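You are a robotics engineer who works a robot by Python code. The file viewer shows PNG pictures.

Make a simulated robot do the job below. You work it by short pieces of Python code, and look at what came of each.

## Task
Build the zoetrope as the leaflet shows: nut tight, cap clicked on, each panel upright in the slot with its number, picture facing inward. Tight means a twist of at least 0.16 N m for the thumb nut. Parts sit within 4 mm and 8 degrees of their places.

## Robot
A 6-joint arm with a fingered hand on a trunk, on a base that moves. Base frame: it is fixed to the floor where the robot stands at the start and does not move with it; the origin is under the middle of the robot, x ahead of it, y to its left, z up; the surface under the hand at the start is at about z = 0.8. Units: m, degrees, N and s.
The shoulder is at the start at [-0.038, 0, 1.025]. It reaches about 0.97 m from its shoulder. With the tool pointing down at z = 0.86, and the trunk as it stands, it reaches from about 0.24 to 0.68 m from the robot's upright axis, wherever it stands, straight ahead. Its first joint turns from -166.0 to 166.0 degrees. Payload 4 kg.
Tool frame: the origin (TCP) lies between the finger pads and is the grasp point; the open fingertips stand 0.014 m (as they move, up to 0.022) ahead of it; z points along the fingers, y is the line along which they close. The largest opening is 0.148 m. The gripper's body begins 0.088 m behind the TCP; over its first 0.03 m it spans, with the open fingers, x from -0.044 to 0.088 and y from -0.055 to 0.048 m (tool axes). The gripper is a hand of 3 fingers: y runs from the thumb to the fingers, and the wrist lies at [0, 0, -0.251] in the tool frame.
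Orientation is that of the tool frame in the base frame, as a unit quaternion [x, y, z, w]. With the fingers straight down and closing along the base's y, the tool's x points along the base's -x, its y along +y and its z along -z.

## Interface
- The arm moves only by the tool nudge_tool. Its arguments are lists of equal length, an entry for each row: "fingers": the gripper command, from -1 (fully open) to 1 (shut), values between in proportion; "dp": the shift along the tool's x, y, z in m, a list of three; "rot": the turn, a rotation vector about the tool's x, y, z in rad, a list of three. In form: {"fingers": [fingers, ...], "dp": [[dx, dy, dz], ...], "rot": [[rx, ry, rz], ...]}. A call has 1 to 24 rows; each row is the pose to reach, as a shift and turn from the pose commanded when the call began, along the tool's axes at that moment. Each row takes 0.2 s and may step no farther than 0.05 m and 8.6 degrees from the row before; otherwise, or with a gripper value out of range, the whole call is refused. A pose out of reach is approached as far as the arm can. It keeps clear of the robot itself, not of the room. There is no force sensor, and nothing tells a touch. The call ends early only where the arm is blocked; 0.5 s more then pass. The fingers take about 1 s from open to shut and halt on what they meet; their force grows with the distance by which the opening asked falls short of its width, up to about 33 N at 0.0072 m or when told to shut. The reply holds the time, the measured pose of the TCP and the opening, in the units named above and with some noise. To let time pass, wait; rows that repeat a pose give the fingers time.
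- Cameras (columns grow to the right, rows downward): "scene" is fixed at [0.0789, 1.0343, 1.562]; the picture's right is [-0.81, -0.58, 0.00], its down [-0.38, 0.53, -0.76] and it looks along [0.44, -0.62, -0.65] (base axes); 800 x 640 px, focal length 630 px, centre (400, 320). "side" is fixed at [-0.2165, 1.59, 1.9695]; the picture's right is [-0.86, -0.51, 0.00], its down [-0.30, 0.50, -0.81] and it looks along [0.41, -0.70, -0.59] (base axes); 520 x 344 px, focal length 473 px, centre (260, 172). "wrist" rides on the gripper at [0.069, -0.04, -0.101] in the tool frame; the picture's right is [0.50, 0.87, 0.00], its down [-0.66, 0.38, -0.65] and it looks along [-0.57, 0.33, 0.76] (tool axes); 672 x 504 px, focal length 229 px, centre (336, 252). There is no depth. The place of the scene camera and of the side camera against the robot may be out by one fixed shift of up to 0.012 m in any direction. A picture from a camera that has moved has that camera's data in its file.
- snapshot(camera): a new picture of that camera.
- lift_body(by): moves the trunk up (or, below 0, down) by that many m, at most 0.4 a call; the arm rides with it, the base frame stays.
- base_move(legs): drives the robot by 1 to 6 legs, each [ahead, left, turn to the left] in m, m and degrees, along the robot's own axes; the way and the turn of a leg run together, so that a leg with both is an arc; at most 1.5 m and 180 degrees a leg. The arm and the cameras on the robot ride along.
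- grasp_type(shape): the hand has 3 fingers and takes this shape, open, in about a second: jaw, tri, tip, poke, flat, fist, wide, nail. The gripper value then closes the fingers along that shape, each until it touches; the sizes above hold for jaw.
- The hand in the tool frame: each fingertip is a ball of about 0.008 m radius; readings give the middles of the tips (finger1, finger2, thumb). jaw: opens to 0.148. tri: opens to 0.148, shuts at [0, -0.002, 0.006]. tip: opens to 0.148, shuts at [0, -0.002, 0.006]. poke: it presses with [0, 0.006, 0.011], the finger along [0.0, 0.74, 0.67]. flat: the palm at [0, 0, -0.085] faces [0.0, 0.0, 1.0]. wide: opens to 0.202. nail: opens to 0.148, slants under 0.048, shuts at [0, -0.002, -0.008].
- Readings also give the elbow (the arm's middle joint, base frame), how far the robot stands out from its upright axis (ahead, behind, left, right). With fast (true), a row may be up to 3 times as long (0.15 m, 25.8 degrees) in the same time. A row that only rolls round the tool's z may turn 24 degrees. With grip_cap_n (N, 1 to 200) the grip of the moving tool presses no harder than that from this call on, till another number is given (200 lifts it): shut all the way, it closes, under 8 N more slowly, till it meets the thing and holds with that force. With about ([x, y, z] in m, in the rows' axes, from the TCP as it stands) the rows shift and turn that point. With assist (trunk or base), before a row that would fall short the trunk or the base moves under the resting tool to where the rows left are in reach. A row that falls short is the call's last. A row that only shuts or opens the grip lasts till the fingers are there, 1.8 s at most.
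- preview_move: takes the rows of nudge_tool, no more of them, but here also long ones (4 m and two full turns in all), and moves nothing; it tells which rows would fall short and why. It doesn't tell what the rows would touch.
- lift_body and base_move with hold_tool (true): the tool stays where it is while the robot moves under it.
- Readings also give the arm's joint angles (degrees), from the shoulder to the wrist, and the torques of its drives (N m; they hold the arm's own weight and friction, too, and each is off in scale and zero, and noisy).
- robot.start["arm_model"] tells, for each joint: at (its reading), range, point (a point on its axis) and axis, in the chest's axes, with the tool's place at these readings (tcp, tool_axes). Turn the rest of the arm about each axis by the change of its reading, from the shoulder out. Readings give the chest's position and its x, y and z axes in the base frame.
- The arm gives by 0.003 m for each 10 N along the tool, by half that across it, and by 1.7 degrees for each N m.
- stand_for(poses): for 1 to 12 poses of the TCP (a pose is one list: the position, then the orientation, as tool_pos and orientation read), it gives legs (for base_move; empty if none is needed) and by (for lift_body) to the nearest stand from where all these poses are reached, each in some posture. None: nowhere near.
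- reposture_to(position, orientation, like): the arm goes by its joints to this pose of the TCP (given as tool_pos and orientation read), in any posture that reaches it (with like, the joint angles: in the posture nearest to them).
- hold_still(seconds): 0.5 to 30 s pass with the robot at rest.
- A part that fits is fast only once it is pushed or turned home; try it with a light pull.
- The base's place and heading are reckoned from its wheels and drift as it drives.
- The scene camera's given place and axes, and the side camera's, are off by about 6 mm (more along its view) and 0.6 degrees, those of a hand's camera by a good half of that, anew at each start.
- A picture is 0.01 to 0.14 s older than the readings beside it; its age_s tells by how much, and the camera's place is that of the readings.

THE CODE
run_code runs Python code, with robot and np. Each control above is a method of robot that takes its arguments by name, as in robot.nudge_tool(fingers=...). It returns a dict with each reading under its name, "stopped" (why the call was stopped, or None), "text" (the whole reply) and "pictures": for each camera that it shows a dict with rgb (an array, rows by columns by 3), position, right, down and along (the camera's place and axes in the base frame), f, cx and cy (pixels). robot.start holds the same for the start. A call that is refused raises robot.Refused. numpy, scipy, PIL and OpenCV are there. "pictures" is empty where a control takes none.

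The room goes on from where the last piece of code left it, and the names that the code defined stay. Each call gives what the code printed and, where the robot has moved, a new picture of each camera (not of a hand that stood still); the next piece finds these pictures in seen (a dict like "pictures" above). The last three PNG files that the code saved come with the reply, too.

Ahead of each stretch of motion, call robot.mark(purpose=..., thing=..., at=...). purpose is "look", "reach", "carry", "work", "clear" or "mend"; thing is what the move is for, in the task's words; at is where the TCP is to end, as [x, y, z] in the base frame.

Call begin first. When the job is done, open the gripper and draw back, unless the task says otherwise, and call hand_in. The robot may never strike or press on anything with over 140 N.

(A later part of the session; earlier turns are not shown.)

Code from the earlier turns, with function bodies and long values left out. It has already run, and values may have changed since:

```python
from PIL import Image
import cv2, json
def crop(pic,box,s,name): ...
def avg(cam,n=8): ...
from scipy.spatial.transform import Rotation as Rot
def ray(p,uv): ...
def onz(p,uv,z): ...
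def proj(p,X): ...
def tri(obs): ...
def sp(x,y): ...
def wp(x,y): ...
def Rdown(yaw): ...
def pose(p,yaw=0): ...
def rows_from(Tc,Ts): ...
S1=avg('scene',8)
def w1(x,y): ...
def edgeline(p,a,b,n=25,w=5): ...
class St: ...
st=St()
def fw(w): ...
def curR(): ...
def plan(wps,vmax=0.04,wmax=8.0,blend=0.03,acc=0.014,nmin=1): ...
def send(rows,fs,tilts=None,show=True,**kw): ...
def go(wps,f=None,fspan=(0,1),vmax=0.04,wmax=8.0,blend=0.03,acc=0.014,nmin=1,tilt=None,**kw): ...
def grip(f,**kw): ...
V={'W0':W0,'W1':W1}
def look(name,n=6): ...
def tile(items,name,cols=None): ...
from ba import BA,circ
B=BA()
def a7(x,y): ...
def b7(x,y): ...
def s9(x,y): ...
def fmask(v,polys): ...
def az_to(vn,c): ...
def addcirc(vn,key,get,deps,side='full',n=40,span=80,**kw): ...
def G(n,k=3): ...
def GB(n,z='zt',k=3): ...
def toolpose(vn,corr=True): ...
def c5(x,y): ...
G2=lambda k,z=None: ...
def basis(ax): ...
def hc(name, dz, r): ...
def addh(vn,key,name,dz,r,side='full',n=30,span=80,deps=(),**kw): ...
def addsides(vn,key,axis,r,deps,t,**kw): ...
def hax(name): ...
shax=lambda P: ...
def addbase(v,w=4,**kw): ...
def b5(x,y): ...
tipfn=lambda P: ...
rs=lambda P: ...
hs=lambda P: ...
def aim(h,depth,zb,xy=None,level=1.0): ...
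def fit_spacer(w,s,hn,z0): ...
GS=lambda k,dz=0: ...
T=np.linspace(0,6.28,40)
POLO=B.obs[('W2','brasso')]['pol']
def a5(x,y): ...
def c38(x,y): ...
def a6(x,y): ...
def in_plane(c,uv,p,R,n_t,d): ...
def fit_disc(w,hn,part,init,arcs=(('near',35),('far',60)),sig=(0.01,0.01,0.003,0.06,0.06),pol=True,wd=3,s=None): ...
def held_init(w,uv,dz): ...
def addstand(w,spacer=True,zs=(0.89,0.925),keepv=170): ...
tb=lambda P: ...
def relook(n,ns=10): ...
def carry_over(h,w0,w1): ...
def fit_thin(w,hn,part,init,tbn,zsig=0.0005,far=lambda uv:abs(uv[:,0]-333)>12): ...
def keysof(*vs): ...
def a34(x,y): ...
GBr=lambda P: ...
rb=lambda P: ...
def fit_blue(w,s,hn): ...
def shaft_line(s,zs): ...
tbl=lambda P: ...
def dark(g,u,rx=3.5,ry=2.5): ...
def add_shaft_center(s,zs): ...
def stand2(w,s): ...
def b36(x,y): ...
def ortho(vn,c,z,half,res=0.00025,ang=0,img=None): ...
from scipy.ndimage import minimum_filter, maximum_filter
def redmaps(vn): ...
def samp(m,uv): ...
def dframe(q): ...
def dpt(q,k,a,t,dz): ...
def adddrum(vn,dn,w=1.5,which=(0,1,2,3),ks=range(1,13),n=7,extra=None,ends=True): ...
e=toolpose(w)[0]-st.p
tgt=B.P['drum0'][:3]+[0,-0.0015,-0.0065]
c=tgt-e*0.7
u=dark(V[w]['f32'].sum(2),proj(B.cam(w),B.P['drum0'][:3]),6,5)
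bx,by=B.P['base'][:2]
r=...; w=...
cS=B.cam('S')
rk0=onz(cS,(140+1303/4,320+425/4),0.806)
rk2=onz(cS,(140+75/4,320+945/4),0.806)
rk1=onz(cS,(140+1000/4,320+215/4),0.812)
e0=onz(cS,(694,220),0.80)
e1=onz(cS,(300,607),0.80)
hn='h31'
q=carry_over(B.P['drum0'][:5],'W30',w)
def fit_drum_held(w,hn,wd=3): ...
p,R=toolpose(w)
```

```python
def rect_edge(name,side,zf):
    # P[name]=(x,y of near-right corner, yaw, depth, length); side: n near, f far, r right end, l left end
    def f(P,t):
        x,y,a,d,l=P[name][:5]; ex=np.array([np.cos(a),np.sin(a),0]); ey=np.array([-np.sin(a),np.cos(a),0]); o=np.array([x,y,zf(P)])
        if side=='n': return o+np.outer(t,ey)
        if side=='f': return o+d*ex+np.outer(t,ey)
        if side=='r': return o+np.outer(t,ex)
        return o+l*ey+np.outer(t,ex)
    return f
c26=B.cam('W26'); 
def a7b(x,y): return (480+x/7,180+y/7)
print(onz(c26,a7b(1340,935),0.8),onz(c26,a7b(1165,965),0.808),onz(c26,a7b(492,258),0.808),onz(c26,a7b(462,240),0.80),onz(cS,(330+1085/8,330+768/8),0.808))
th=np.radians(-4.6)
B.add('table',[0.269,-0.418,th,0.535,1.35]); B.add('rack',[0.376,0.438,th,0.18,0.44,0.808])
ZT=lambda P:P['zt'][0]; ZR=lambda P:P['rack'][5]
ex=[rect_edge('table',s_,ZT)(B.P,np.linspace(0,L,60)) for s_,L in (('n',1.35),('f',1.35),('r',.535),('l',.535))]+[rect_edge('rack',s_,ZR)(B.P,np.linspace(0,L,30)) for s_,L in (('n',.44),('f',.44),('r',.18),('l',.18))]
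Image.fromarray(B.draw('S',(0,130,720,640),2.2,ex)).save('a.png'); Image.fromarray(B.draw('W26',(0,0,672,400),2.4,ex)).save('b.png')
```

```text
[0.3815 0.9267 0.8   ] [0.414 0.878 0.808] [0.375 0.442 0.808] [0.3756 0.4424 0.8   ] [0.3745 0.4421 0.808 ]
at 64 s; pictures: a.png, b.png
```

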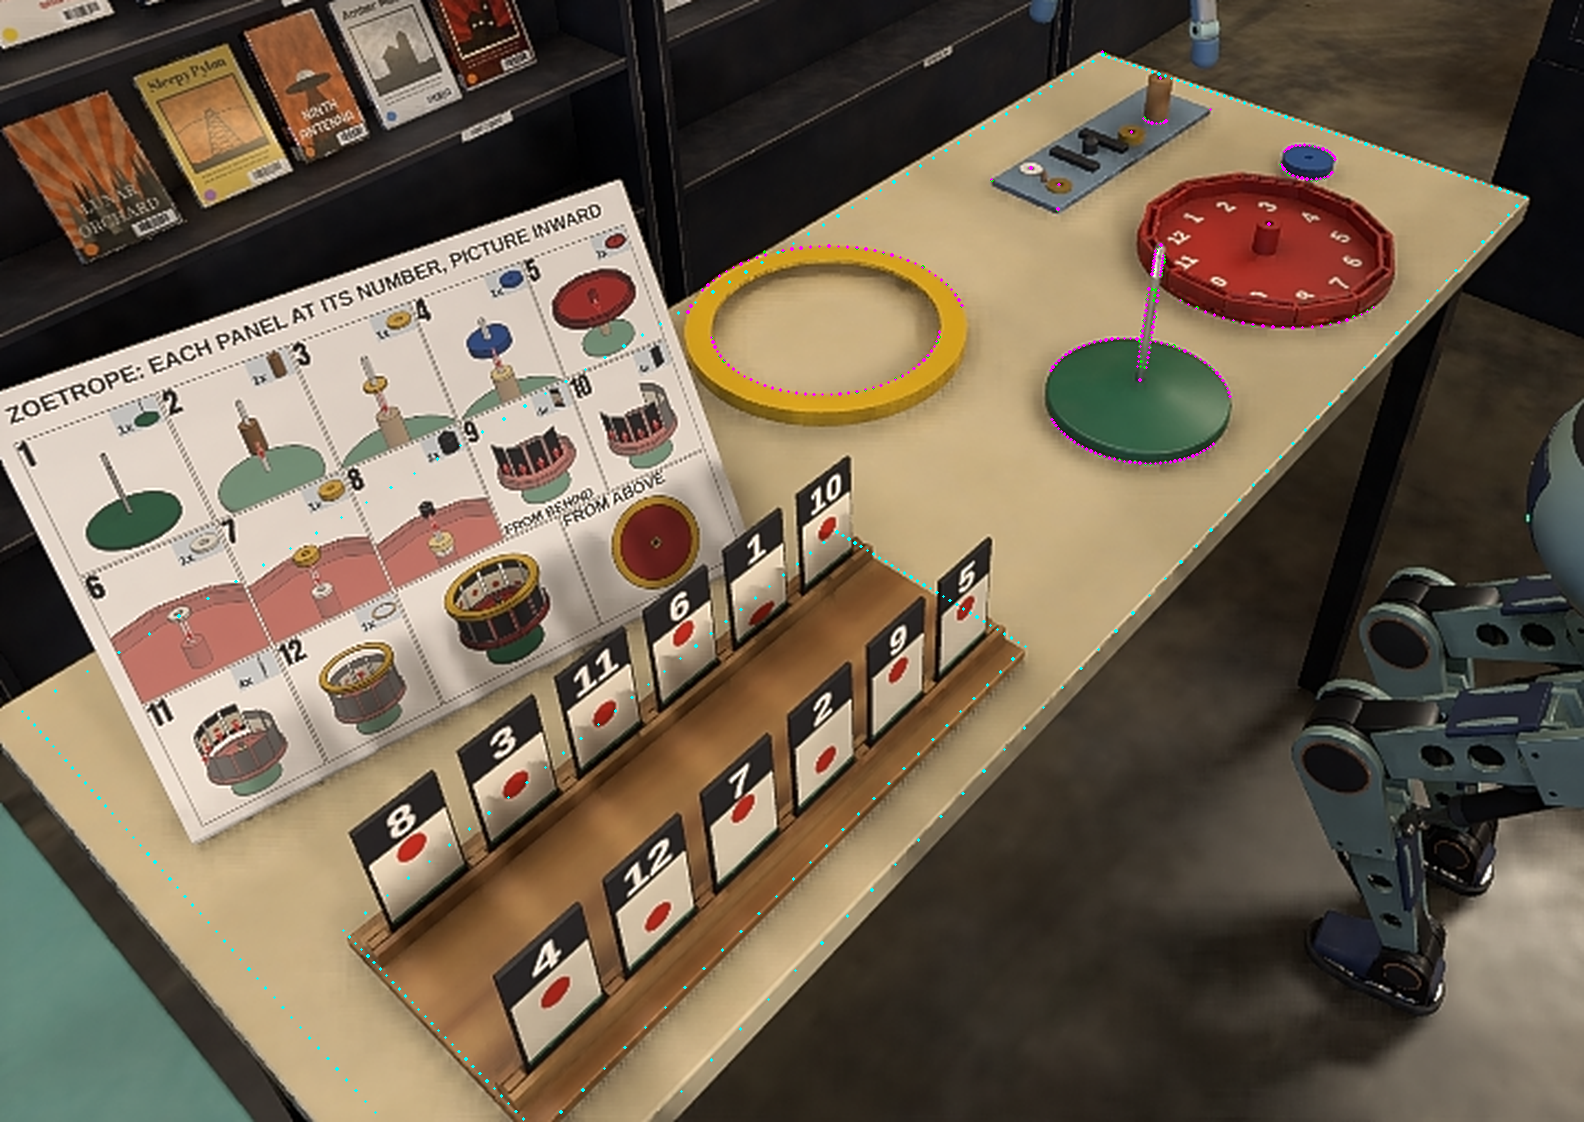

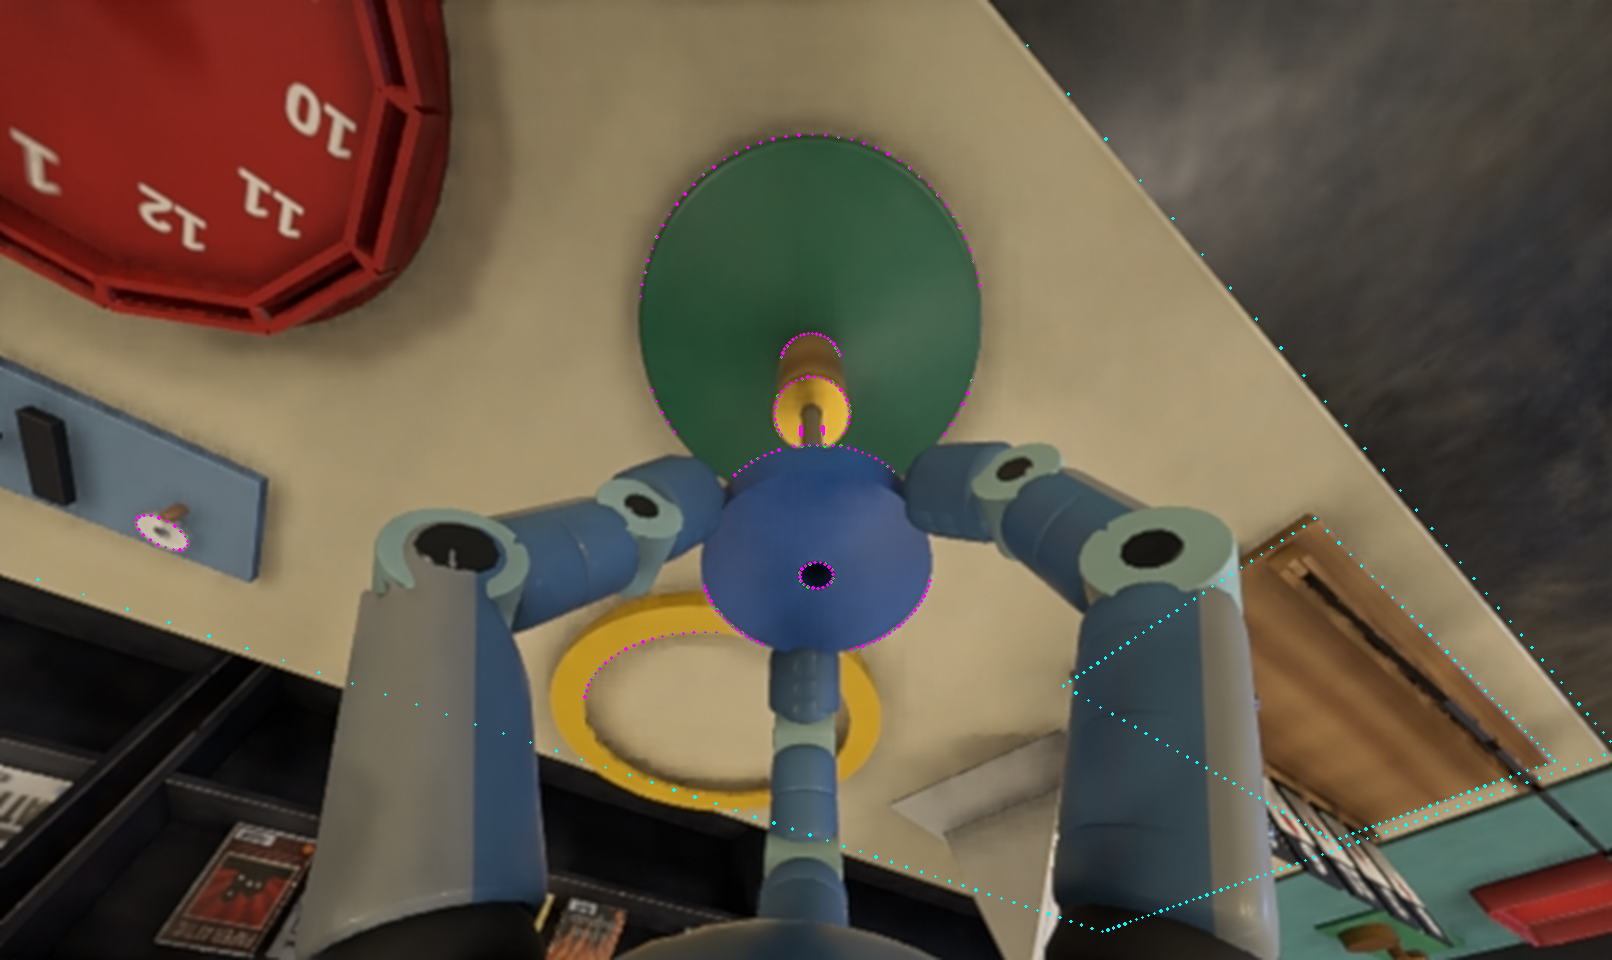

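```python
HULL=np.zeros((504,672),np.uint8); cv2.fillPoly(HULL,[np.int32([(60,504),(100,430),(100,215),(135,130),(205,128),(300,180),(370,180),(465,128),(538,130),(562,220),(552,430),(610,504)])],1); HULL=HULL>0
HULL2=np.zeros((504,672),np.uint8); cv2.fillPoly(HULL2,[np.int32([(60,504),(118,430),(145,215),(260,185),(420,175),(520,215),(540,430),(610,504)])],1); HULL2=HULL2>0
def tanmap(vn):
    v=redmaps(vn)
    if 'tan' not in v:
        f=v['f32']; v['tan']=maximum_filter((f[...,0]>95)&(f[...,0]<1.3*f[...,1])&(f[...,0]>1.03*f[...,1])&(f[...,1]>1.15*f[...,2]),7); v['nored']=~maximum_filter(v['red']&(f[...,0]>2*f[...,1]),9)
    return v
def addlines(vn,hull=HULL,w=4,which='nfrl',rack=True,extra=None):
    v=tanmap(vn); wr=vn[0]=='W'; c=B.cam(vn)
    def kp(uv): return samp(v['tan'],uv)&samp(v['nored'],uv)&(~samp(hull,uv) if wr else True)&(True if extra is None else extra(uv))
    def front(f,t): return t[((f(B.P,t)-c['position'])@c['along'])>0.05]
    for s_,t in (('n',np.linspace(0.03,1.33,50)),('f',np.linspace(0.03,0.55,25)),('r',np.linspace(0.02,.52,25)),('l',np.linspace(0.02,.5,25))):
        if s_ not in which: continue
        f=rect_edge('table',s_,ZT); t=front(f,t)
        if len(t): B.curve(vn,'T'+s_,f,['table','zt'],t,w=w,keep=kp,ming=10,sig=0.7)
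    if rack:
        for s_,t,zf in (('n',np.linspace(0.01,.43,25),ZR),('r',np.linspace(0.005,.17,20),ZT if wr else ZR)):
            if s_=='n' and not wr: continue
            f=rect_edge('rack',s_,zf); t=front(f,t if wr else t[(t>0.06)&(t<0.125)|(t<0.018)])
            if len(t): B.curve(vn,'R'+s_,f,['rack','zt'],t,w=w,keep=kp,ming=10,sig=0.7)
B.P['table'][2]=np.radians(-5.0); B.P['table'][4]=1.365; B.add('rack',[0.375,0.442,np.radians(-5.1),0.18,0.44,0.808],[1,1,1,1e-4,1e-4,0.003])
addlines('S',which='frl',w=3)
for v_ in ('W1','W6','W7','W10','W18','W25','W26'): addlines(v_,which='nfl')
for v_ in ('W2','W23','W29'): addlines(v_,which='nfr',rack=False)
addlines('W31',which='nfrl',hull=HULL2)
B.point('W31','tip',(60+1306/2.8,808/2.8),0.7,fn=tipfn,deps=['base','ztip'])
add_shaft_center('S31',np.arange(0.909,0.927,0.002))
B.point('S31','tip',(460+336/5,90+761/5),0.6,fn=tipfn,deps=['base','ztip'])
B.run(ws=(None,2,1.5),it=3); B.report(['mw','ms','zt','ztray','base','ztip','table','rack','dg','hub','h31'],[k for k in B.obs if k[1][0] in 'TR' or k[0] in('S31','W31')])
```

```text
mw [ 1.44 -0.03  0.28 -2.38 -4.32  0.41] +- [0.33 0.39 0.39 0.55 0.61 0.62]
ms [ 1.48 -4.68  1.31 14.98  0.68  0.33] +- [1.13 0.8  1.25 0.63 0.77 0.74]
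zt [799.84] +- [0.43]
ztray [806.43] +- [0.52]
base [444.21 135.77 811.66  79.19] +- [0.41 0.38 0.44 0.08]
ztip [962.36] +- [0.61]
table [ 266.9  -421.54  -85.31  545.32 1376.63] +- [0.38 0.5  0.68 0.48 1.06]
rack [376.79 440.71 -86.65 180.   440.   807.95] +- [0.6  0.66 1.03 0.1  0.1  0.97]
dg [107.71 111.62 118.82 122.33  28.55  15.07] +- [0.07 0.08 0.08 0.08 0.04 0.08]
hub [ 12.02   4.1   30.83  34.   127.86] +- [  0.06   0.05   0.48 100.     0.43]
h31 [ 448.96  -93.34 1027.07  -10.89   21.43  380.17] +- [0.45 0.48 0.5  1.19 0.8  1.01]
W31/d0:50|0.08  W31/d1:49|0.12  W31/d2:42|0.07  W31/d3:24|0.15  W31/de1:12|0.19  W31/de-1:13|0.17  W31/hubi:16|0.06  W31/hubo:20|0.11  S/Tf:8|0.07  S/Tr:22|0.10  S/Tl:17|0.12  S/Rr:6|0.08  W1/Tn:24|0.03  W1/Tf:7|0.04  W1/Tl:12|0.06  W1/Rn:6|0.24  W1/Rr:6|0.14  W6/Tn:24|0.15  W6/Tf:6|0.13  W6/Tl:8|0.05  W6/Rn:16|0.15  W6/Rr:0|0.00  W7/Tn:27|0.07  W7/Tf:6|0.13  W7/Tl:10|0.13  W7/Rn:21|0.15  W7/Rr:0|0.00  W10/Tn:12|0.32  W10/Tf:4|0.14  W10/Tl:6|0.21  W10/Rn:9|0.15  W10/Rr:6|0.14  W18/Tn:26|0.08  W18/Tf:5|0.12  W18/Tl:8|0.08  W18/Rn:23|0.12  W18/Rr:0|0.00  W25/Tn:27|0.07  W25/Tf:6|0.11  W25/Tl:8|0.04  W25/Rn:22|0.09  W25/Rr:0|0.00  W26/Tn:28|0.07  W26/Tf:6|0.08  W26/Tl:9|0.12  W26/Rn:23|0.09  W26/Rr:0|0.00  W2/Tf:5|0.18  W2/Tr:4|0.29  W23/Tn:0|0.00  W23/Tf:0|0.00  W23/Tr:0|0.00  W29/Tn:8|0.38  W29/Tf:5|0.34  W29/Tr:0|0.00  W31/Tn:18|0.07  W31/Tf:6|0.04  W31/Tr:10|0.21  W31/Tl:12|0.05  W31/Rn:23|0.15  W31/Rr:16|0.04  W31/tip:2|0.49  S31/shc:10|0.14  S31/tip:2|0.42
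at 64 s; pictures: none, as the robot has not moved
```

```python
DH=B.P['drum0'][2]-B.P['zt'][0]; print(DH)
p,tl=aim(B.P['h31'],DH,B.P['ztip'][0]+0.004)
e=toolpose('W31')[0]-st.p; print(e)
p=p+e*[1,1,0]+[0.001,0.0004,0]
r=go([((p[0],p[1]-0.02,1.015),0),(p+[0,0,0.008],0),(p,0)],tilt=tl,blend=[0.02,0.006],acc=0.008,vmax=0.035); print(r['fingertips'],r['joint torques'])
w,s=relook(32)
def fit_drum_over(w,s,hn,prev,wprev):
    addlines(w,which='nfl',hull=HULL2,w=3); B.run(['n_'+w],keysof(w),ws=(None,1.5))
    q=carry_over(B.P[prev][:5],wprev,w); B.add(hn,np.r_[q,B.P[prev][5]],[0.005,0.005,0.003,0.05,0.05,0.1])
    fit_drum_held(w,hn,2); B.run([hn],keysof(w),ws=(None,1.5))
    B.report(['n_'+w,hn],keysof(w)); print('wrist only:'); aim(B.P[hn],DH,B.P['ztip'][0])
    addh(s,'plate',hn,DH,lambda P:P['hub'][4],'near',n=50,span=82,deps=['hub'],w=2)
    adddrum(s,hn,w=1.2,which=(3,),ks=(12,1,2,3,4,5,6),ends=False)
    B.add('n_'+s,np.zeros(6),[0.0003]*3+[1e-6]*3)
    addbase(s,w=2,keep=lambda uv:samp(tanmap(s)['nored'],uv)&(abs(uv[:,0]-520)>14))
    B.run(['n_'+w,'n_'+s,hn],keysof(w,s),ws=(None,1.2)); B.report(['n_'+w,'n_'+s,hn],keysof(s)); print('both:'); p,R=toolpose(w); print(p-st.p,'in tool',R.inv().apply(B.P[hn][:3]-p)); aim(B.P[hn],DH,B.P['ztip'][0])
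fit_drum_over(w,s,'h32','h31','W31')
Image.fromarray(B.draw(s,(440,170,620,350),7)).save('a.png'); Image.fromarray(B.draw(w,(0,0,672,400),2.4)).save('b.png')
```

```text
0.034131378758431086
mouth off mm [   5.12 -229.84   26.59] lean deg [-0.62  1.23]
[-0.0003 -0.001  -0.0001]
t 66.7 cmd [0.4461 0.1331 0.9934] yaw 0.0 err mm [-1.4 -0.1  0.8] deg [-0.08 -0.28 -0.  ] w 0.0223 stop None
[[0.0152, 0.0084, 0.0035], [-0.0146, 0.007, 0.0036], [-0.0002, -0.013, 0.0043]] [-0.9, -22.17, 0.53, -7.52, 0.07, -0.03, -0.02]
n_W32 [ 0.12 -0.04 -0.28 -0.58  0.55 -0.94] +- 
h32 [ 443.2   136.48 1001.21   -6.37   -7.74  371.12] +- [0.05 0.06 0.03 0.59 0.62 0.62]
W32/Tn:16|0.14  W32/Tf:8|0.14  W32/Tl:8|0.09  W32/Rn:22|0.09  W32/Rr:0|0.00  W32/d0:50|0.06  W32/d1:50|0.15  W32/d2:43|0.07  W32/d3:30|0.18  W32/de1:12|0.14  W32/de-1:12|0.15  W32/hubi:16|0.10  W32/hubo:20|0.18
wrist only:
mouth off mm [-0.8   0.97  4.72] lean deg [-0.36 -0.44]
n_W32 [ 0.02  0.18 -0.51 -0.65  0.13 -0.93] +- [0.22 0.31 0.23 0.57 0.81 0.51]
n_S32 [ 0.04  0.03  0.07  0.   -0.    0.  ] +- [0.18 0.24 0.21 0.   0.   0.  ]
h32 [ 443.08  136.73 1000.97   -6.84   -7.33  371.06] +- [0.22 0.31 0.23 0.95 0.78 0.8 ]
S32/plate:50|0.32  S32/d3:25|0.09  S32/base_f:30|0.09  S32/base_n:28|0.10
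both:
[-0.0021  0.0008  0.0005] in tool [ 0.001   0.0029 -0.0071]
mouth off mm [-0.9   1.21  4.48] lean deg [-0.39 -0.42]
at 67 s; pictures: scene, wrist, side, a.png, b.png
```

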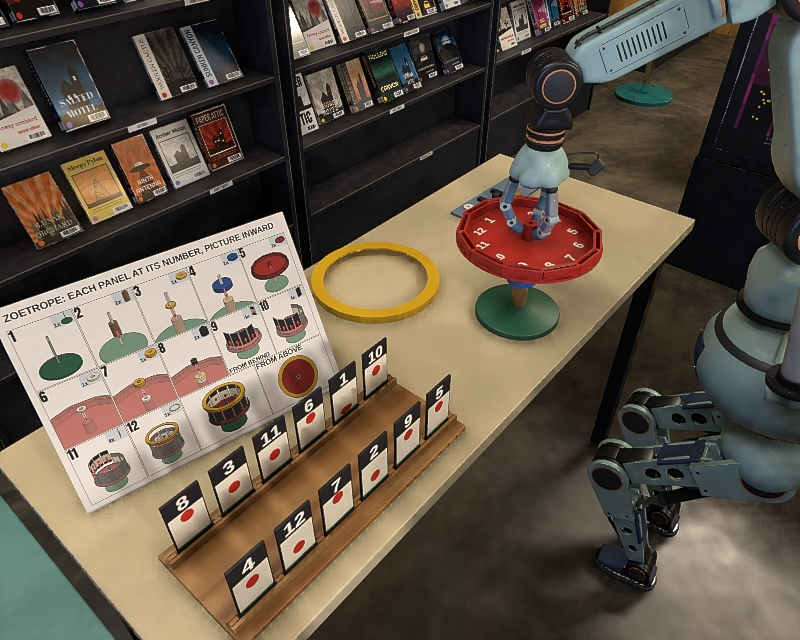

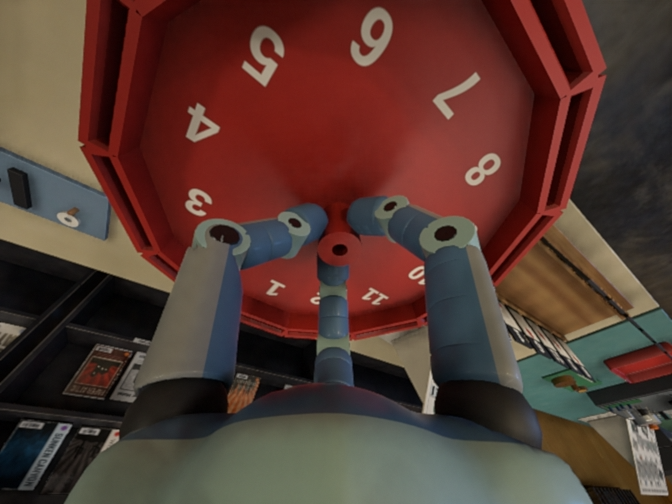

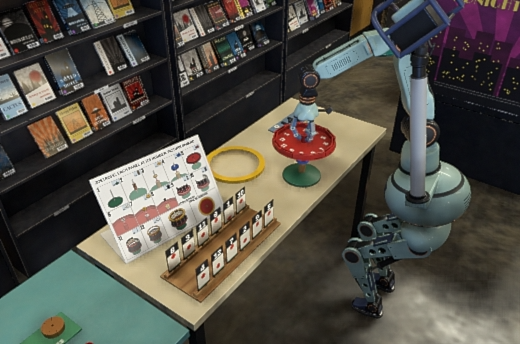

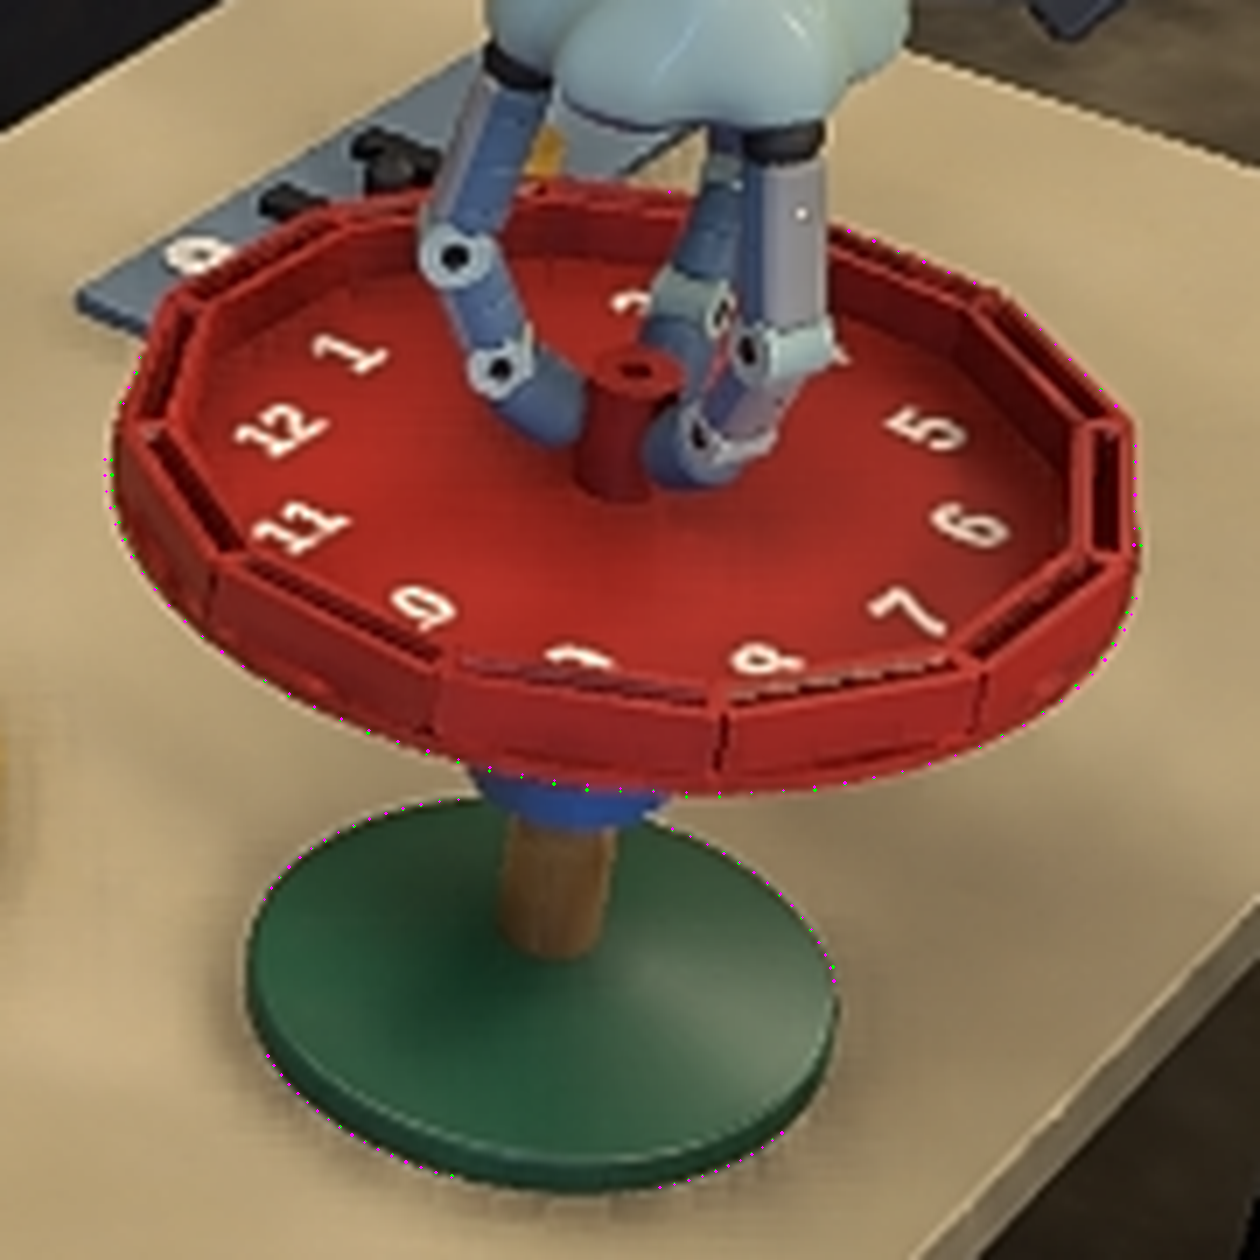

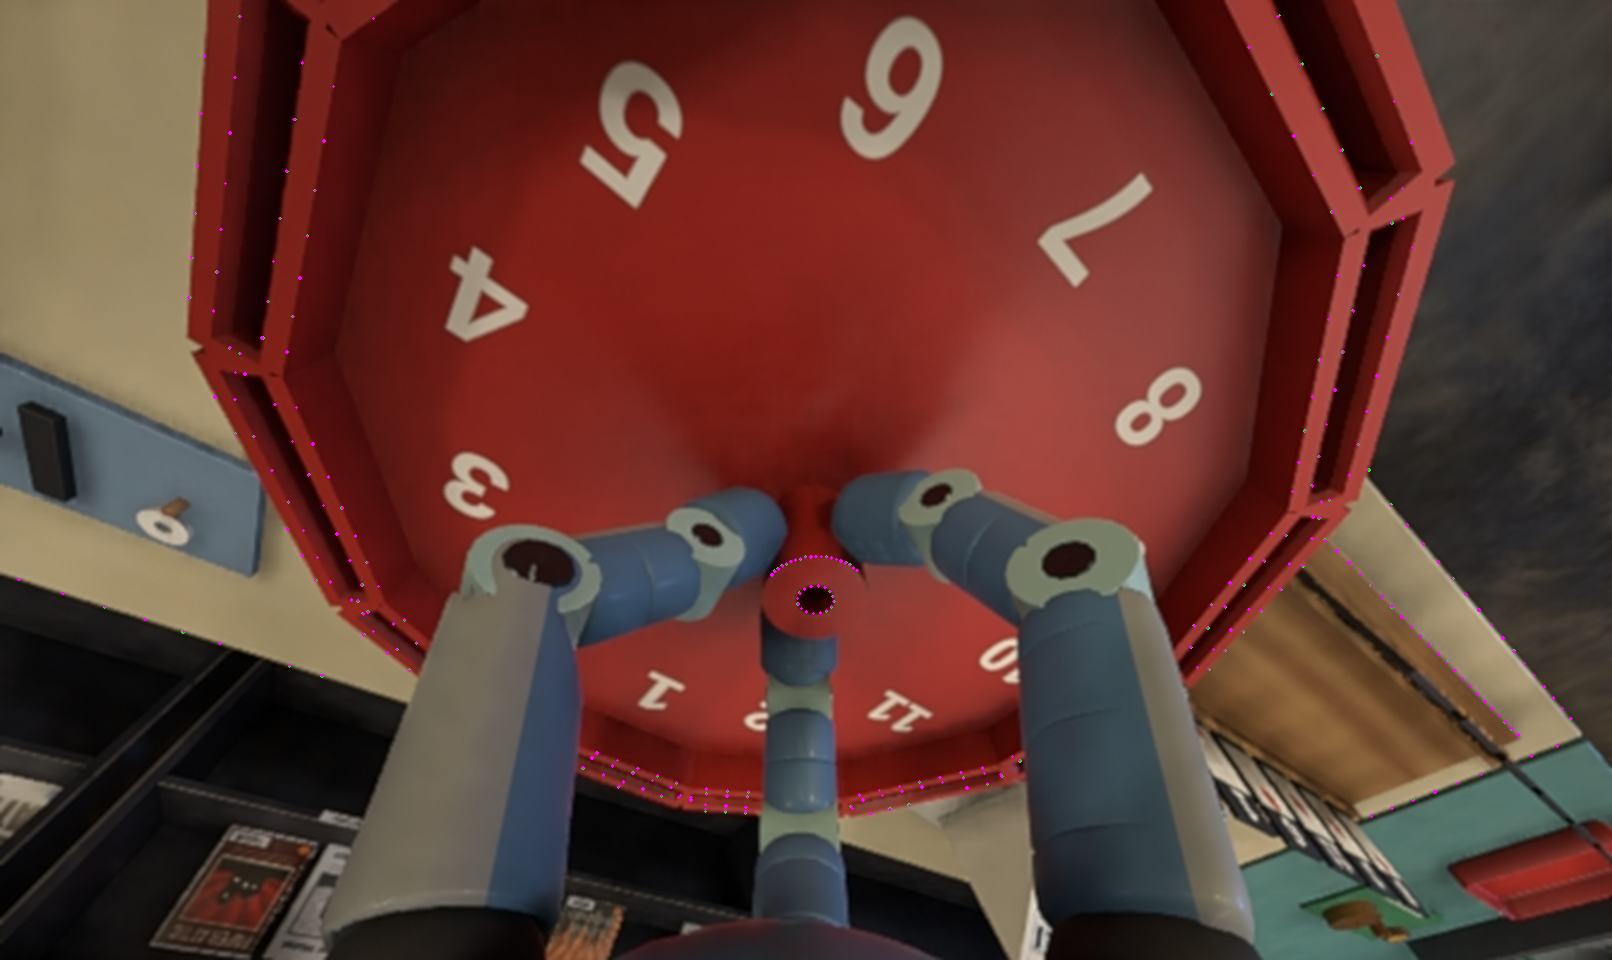

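```python
p,tl=aim(B.P['h32'],DH,B.P['ztip'][0]+0.002,level=0); p+=[0,0.0001,0]
rows=np.array([np.r_[p+[0,0,dz],0] for dz in (0,-0.0015,-0.0035,-0.0065,-0.010)])
r=send(rows,[1]*len(rows)); print(r['fingertips'],r['joint torques'])
w,s=relook(33); fit_drum_over(w,s,'h33','h32','W32')
```

```text
mouth off mm [-0.9   1.21  2.48] lean deg [-0.39 -0.42]
t 68.0 cmd [0.447  0.132  0.9809] yaw 0.0 err mm [-1.1 -0.2 -0.5] deg [ 0.03 -0.28 -0.  ] w 0.022 stop None
[[0.0162, 0.0067, 0.0041], [-0.0146, 0.007, 0.0036], [-0.0008, -0.0136, 0.0053]] [-0.81, -22.55, -0.14, -7.92, -0.15, 0.08, 0.01]
n_W33 [-0.11  0.   -0.19  0.42  1.19  0.43] +- 
h33 [445.4  133.42 989.03   0.35  -9.25 368.64] +- [0.09 0.11 0.11 1.1  1.68 3.02]
W33/Tn:16|0.05  W33/Tf:7|1.23  W33/Tl:10|0.02  W33/Rn:22|0.11  W33/Rr:0|0.00  W33/d0:6|0.24  W33/d1:5|0.32  W33/d2:11|0.65  W33/d3:14|0.53  W33/de1:2|1.14  W33/de-1:2|0.67  W33/hubi:16|0.24  W33/hubo:20|0.09
wrist only:
mouth off mm [ 1.17 -2.03 -7.46] lean deg [ 0.02 -0.53]
n_W33 [-0.05 -0.14  0.12  0.06  0.13  0.87] +- [0.24 0.35 0.32 0.65 1.3  0.63]
n_S33 [ 0.03  0.06 -0.01  0.   -0.    0.  ] +- [0.18 0.24 0.21 0.   0.   0.  ]
h33 [445.36 133.16 989.44  -0.5   -4.24 362.94] +- [0.24 0.35 0.34 1.6  1.87 3.23]
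S33/plate:31|0.45  S33/d3:10|0.24  S33/base_f:28|0.08  S33/base_n:28|0.07
both:
[-0.0006 -0.0004  0.0018] in tool [ 0.0011  0.0016 -0.0067]
mouth off mm [ 1.16 -2.46 -7.05] lean deg [-0.03 -0.24]
at 68 s; pictures: scene, wrist, side
```

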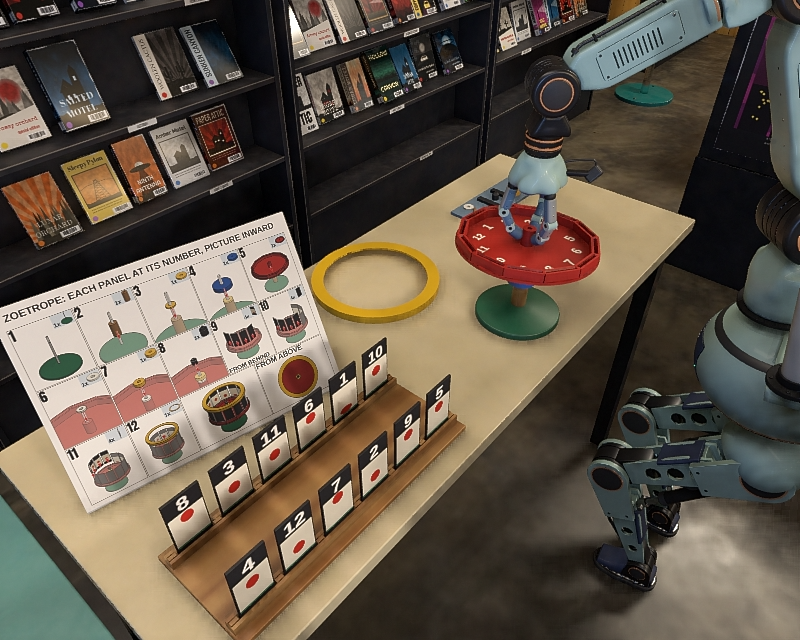

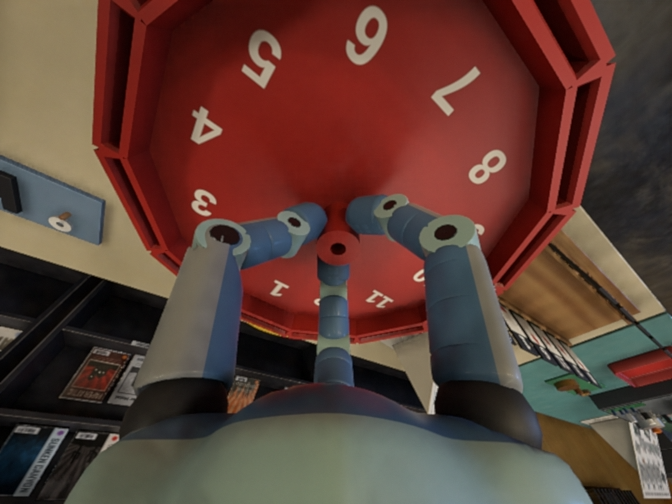

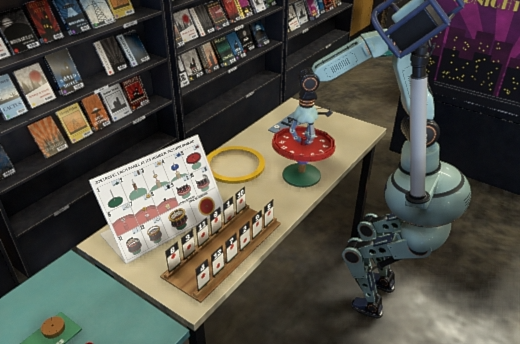

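```python
for k in [k for k in B.obs if 'h33' in B.obs[k]['deps']]: del B.obs[k]
def corner(q,k): a=B.P['dg'][3]-0.001; return dpt(q,k,a,-a*np.tan(np.radians(15)),B.P['dg'][5])   # between slot k and k+1
print([proj(B.cam('W32'),corner(B.P['h32'],k)) for k in (2,3,7,8)])
import cv2
def track(w0,w1,pts,win=31):
    g0=cv2.cvtColor(V[w0]['rgb'],cv2.COLOR_RGB2GRAY); g1=cv2.cvtColor(V[w1]['rgb'],cv2.COLOR_RGB2GRAY)
    q,ok,_=cv2.calcOpticalFlowPyrLK(g0,g1,np.float32(pts)-.5,None,winSize=(win,win),maxLevel=3); return q+.5
q32=B.P['h32']; X=[dpt(q32,k,0.080,0.,0.030) for k in (3,4,5,6,7,8,1,11)]+[q32[:3]]
u0=proj(B.cam('W32'),np.array(X)); u1=track('W32','W33',u0,21); print(np.round(u1-u0,1))
B.add('h33',np.r_[carry_over(q32[:5],'W32','W33'),q32[5]],[0.01,0.01,0.01,0.3,0.3,0.3])
for k,u in zip((3,4,5,6,7,8,1,11),u1): B.point('W33','n%d'%k,u,1.0,fn=lambda P,k=k:dpt(P['h33'],k,0.080,0.,0.030)[None],deps=['h33'])
B.point('W33','nh',u1[-1],1.0,fn=lambda P:P['h33'][None,:3],deps=['h33'])
B.solve(['h33'],keysof('W33'),it=10); print(B.P['h33'])
for k in [k for k in B.obs if k[0]=='W33' and k[1][0]=='n']: del B.obs[k]
fit_drum_held('W33','h33',3); B.add('n_W33',np.zeros(6),np.r_[[0.0005]*3,[0.0015]*3])
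addcirc('W33','whiteo',G('white'),['white'],'full',n=20,w=3,pol=POLO)
B.run(['h33','n_W33'],keysof('W33'),ws=(None,2,1.5)); aim(B.P['h33'],DH,B.P['ztip'][0])
addh(s,'plate','h33',DH,lambda P:P['hub'][4],'near',n=50,span=82,deps=['hub'],w=2); adddrum(s,'h33',w=1.2,which=(3,),ks=(12,1,2,3,4,5,6),ends=False)
B.run(['h33','n_W33','n_S33'],keysof(w,s),ws=(None,1.5)); B.report(['h33','n_W33'],keysof(w,s)); aim(B.P['h33'],DH,B.P['ztip'][0]); p,R=toolpose(w); print(p-st.p,'in tool',R.inv().apply(B.P['h33'][:3]-p))
Image.fromarray(B.draw(w,(0,0,672,400),2.4)).save('b.png')
```

```text
[array([139.6914, 253.918 ]), array([ 80.4151, 144.3895]), array([603.919,  73.103]), array([563.3764, 210.8017])]
[[ 4.9  0.3]
 [ 2.7  2.3]
 [-1.9  2.5]
 [-4.7 -1.3]
 [-0.9 -4.1]
 [ 3.8 -2.1]
 [ 3.8  0.5]
 [ 4.3  2.6]
 [-1.6 -1. ]]
[ 0.4452  0.1333  0.99   -0.0019 -0.0634  0.4057]
mouth off mm [ 0.98  0.36 -7.92] lean deg [ 0.03 -3.73]
h33 [445.01 133.69 988.22  -0.74 -65.82 403.78] +- [0.21 0.34 0.26 0.9  0.76 0.69]
n_W33 [-0.2   0.42 -1.62  2.3   1.61  0.22] +- [0.21 0.34 0.26 0.54 0.76 0.46]
W33/Tn:16|0.06  W33/Tf:7|0.08  W33/Tl:10|0.16  W33/Rn:22|0.10  W33/Rr:0|0.00  S33/base_f:28|0.08  S33/base_n:28|0.09  W33/d0:51|0.09  W33/d1:48|0.12  W33/d2:38|0.09  W33/d3:29|0.16  W33/de1:14|0.16  W33/de-1:15|0.11  W33/hubi:16|0.08  W33/hubo:20|0.12  W33/whiteo:20|0.17  S33/plate:49|0.24  S33/d3:24|0.43
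mouth off mm [ 0.83  0.16 -8.19] lean deg [-0.04 -3.77]
[-0.0007  0.0002  0.    ] in tool [ 0.0013  0.0016 -0.0073]
at 68 s; pictures: b.png
```

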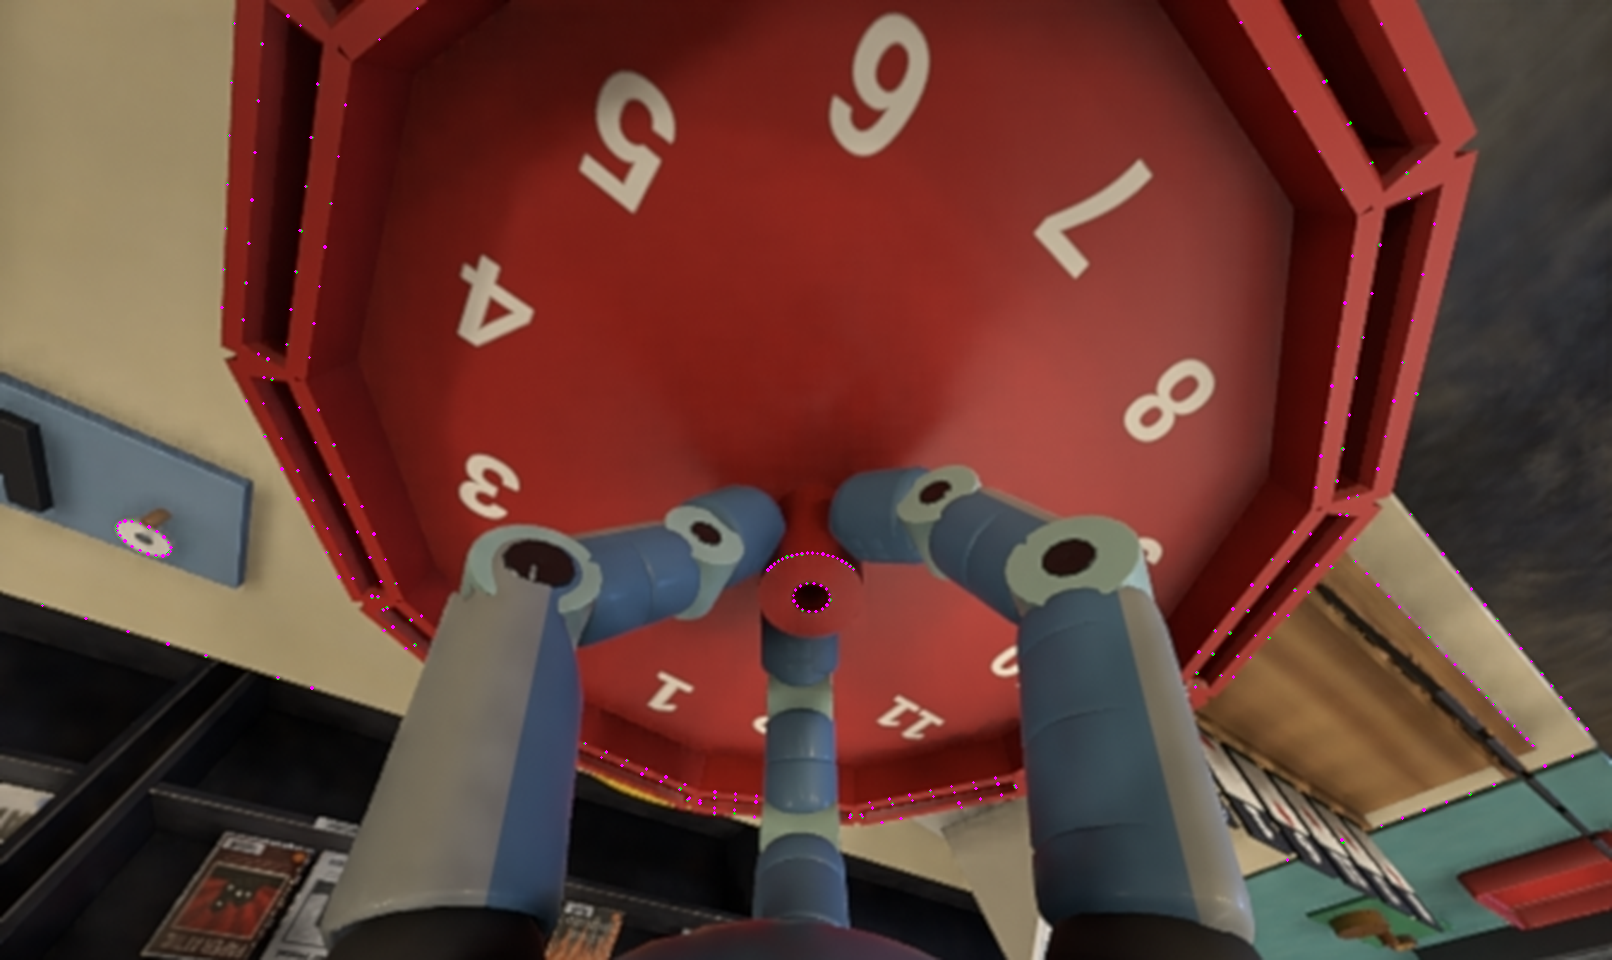

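```python
p=st.p.copy(); d=np.array([-0.0007,0.0017,0])
rows=np.array([np.r_[p+d*a+[0,0,dz],0] for a,dz in ((0.5,-0.001),(1,-0.004),(1,-0.010),(1,-0.018),(1,-0.026),(1,-0.032))])
r=send(rows,[1]*len(rows)); print(r['fingertips'],r['joint torques'])
w,s=relook(34)
def fit_drum_track(w,hn,prev,wprev):
    addlines(w,which='nfl',hull=HULL2,w=3); addcirc(w,'whiteo',G('white'),['white'],'full',n=20,w=3,pol=POLO); B.add('n_'+w,np.zeros(6),np.r_[[0.0006]*3,[0.0015]*3]); B.run(['n_'+w],keysof(w),ws=(None,1.5))
    q0=B.P[prev]; ks=(3,4,5,6,7,8,1,11); u1=track(wprev,w,proj(B.cam(wprev),np.array([dpt(q0,k,0.080,0.,0.030) for k in ks])),21)
    B.add(hn,np.r_[carry_over(q0[:5],wprev,w),q0[5]],[0.002,0.002,0.002,0.3,0.3,0.3])
    for k,u in zip(ks,u1): B.point(w,'n%d'%k,u,1.0,fn=lambda P,k=k:dpt(P[hn],k,0.080,0.,0.030)[None],deps=[hn])
    B.solve([hn],keysof(w),it=10)
    for k in [k for k in B.obs if k[0]==w and k[1][0]=='n']: del B.obs[k]
    adddrum(w,hn,w=3); B.run([hn,'n_'+w],keysof(w),ws=(None,2,1.5)); B.report([hn],keysof(w)); aim(B.P[hn],DH,B.P['ztip'][0]); p,R=toolpose(w); print(p-st.p,'in tool',R.inv().apply(B.P[hn][:3]-p))
fit_drum_track(w,'h34','h33','W33')
crop(V[w],(280,190,400,300),7,'a.png')
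```

```text
t 69.7 cmd [0.4463 0.1337 0.9489] yaw 0.0 err mm [-1.   0.3 -1.4] deg [-0.08 -0.28 -0.  ] w 0.0221 stop None
[[0.0162, 0.0067, 0.0041], [-0.016, 0.0073, 0.0033], [-0.0008, -0.0136, 0.0053]] [-1.52, -22.47, -0.05, -7.24, 0.01, 0.11, -0.06]
h34 [444.51 135.5  955.33   7.29 -26.96 369.94] +- [0.31 0.42 0.31 1.36 0.97 0.84]
W34/Tn:16|0.10  W34/Tf:4|0.18  W34/Tl:11|0.10  W34/Rn:25|0.09  W34/Rr:0|0.00  W34/whiteo:20|0.14  W34/d0:49|0.08  W34/d1:50|0.17  W34/d2:37|0.10  W34/d3:34|0.14  W34/de1:10|0.13  W34/de-1:12|0.15
mouth off mm [  0.05   0.65 -41.15] lean deg [ 0.42 -1.54]
[-0.0012 -0.0002 -0.0007] in tool [ 0.0006  0.0022 -0.0071]
at 70 s; pictures: scene, wrist, side, a.png
```

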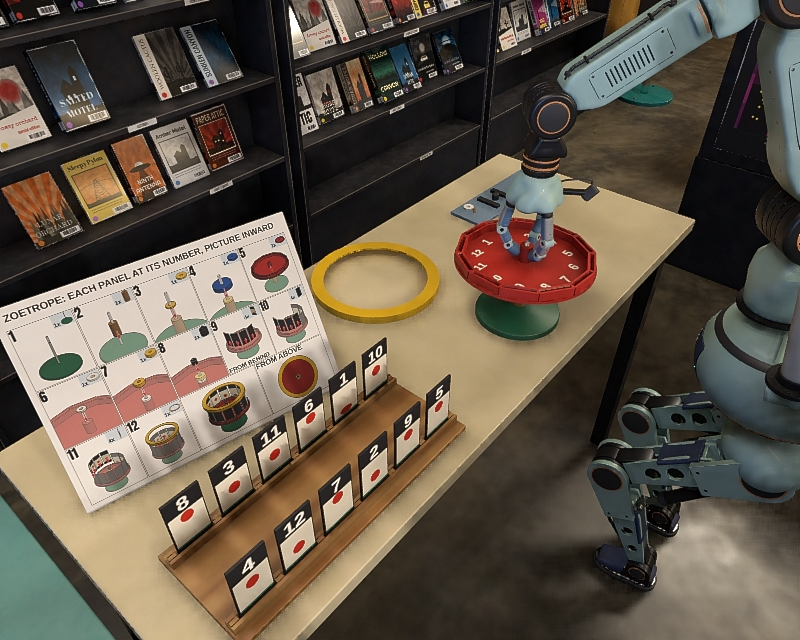

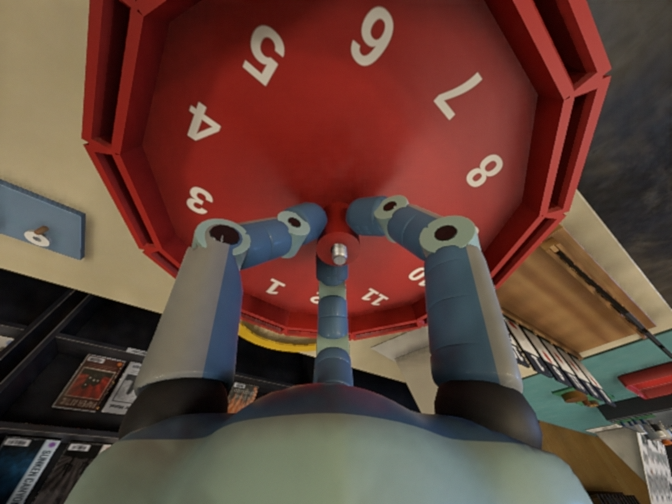

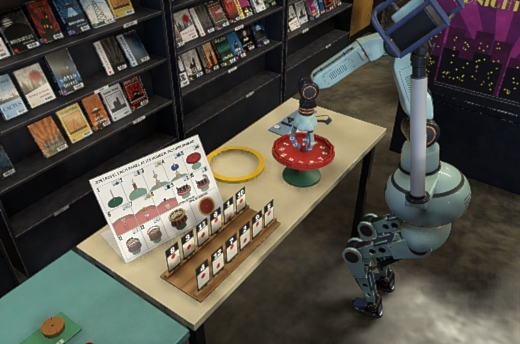

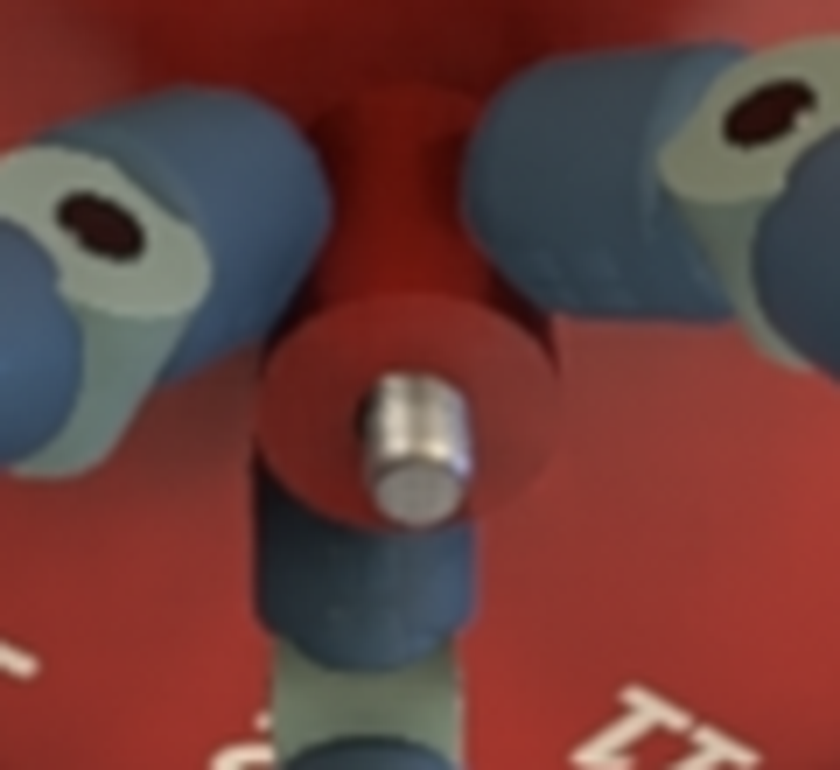

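```python
r=go([(np.r_[st.p[:2]+[0,0.0003],0.9207],0)],vmax=0.012,acc=0.006); print(r['joint torques'])
robot.mark(purpose='clear',thing='drum',at=[float(st.p[0]),float(st.p[1]),1.0])
r=robot.grasp_type(shape='nail'); st.f=-1; st.last=r; print(r['fingertips'],r['joint torques'])
w,s=relook(35); 
crop(V[w],(0,0,672,400),2.2,'a.png')
b=B.P['white']; print(b)
robot.mark(purpose='reach',thing='white washer',at=[float(b[0]),float(b[1]),0.845])
r=go([((st.p[0],st.p[1],1.005),0),((b[0]-0.04,b[1]+0.04,0.94),42),((b[0],b[1],0.845),48)],f=fw(0.035),fspan=(0.25,0.8),tilt=Rot.identity(),blend=[0.025,0.06])
print(r['fingertips'],r['joint torques'])
w,s=relook(36)
Image.fromarray(B.draw(w,(200,100,480,330),5,[circ(*G('white')(B.P),T)])).save('b.png'); crop(V[s],(440,200,620,350),7,'c.png')
```

```text
t 71.0 cmd [0.4463 0.134  0.9207] yaw 0.0 err mm [-0.6 -1.3  1.7] deg [-0.08 -0.28 -0.  ] w 0.0222 stop None
[-1.03, -22.59, 0.19, -6.5, 0.04, 0.17, 0.03]
[[0.0683, 0.0387, 0.0076], [-0.0654, 0.0381, 0.0079], [-0.0003, -0.0798, 0.0079]] [-1.26, -21.47, 0.34, -6.13, 0.01, 0.07, -0.04]
[ 0.721  -0.1465  0.8103  0.0121  0.004 ]
t 75.8 cmd [ 0.721  -0.1465  0.845 ] yaw 48.0 err mm [-1.2 -0.4  0.3] deg [ 0.26 -0.01  0.16] w 0.0363 stop None
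[[0.0211, 0.0132, -0.0078], [-0.0215, 0.0132, -0.0078], [0.0, -0.0276, -0.0079]] [0.65, -36.04, -0.01, -6.77, -0.01, 0.03, 0.01]
at 76 s; pictures: scene, wrist, side, a.png, b.png, c.png
```

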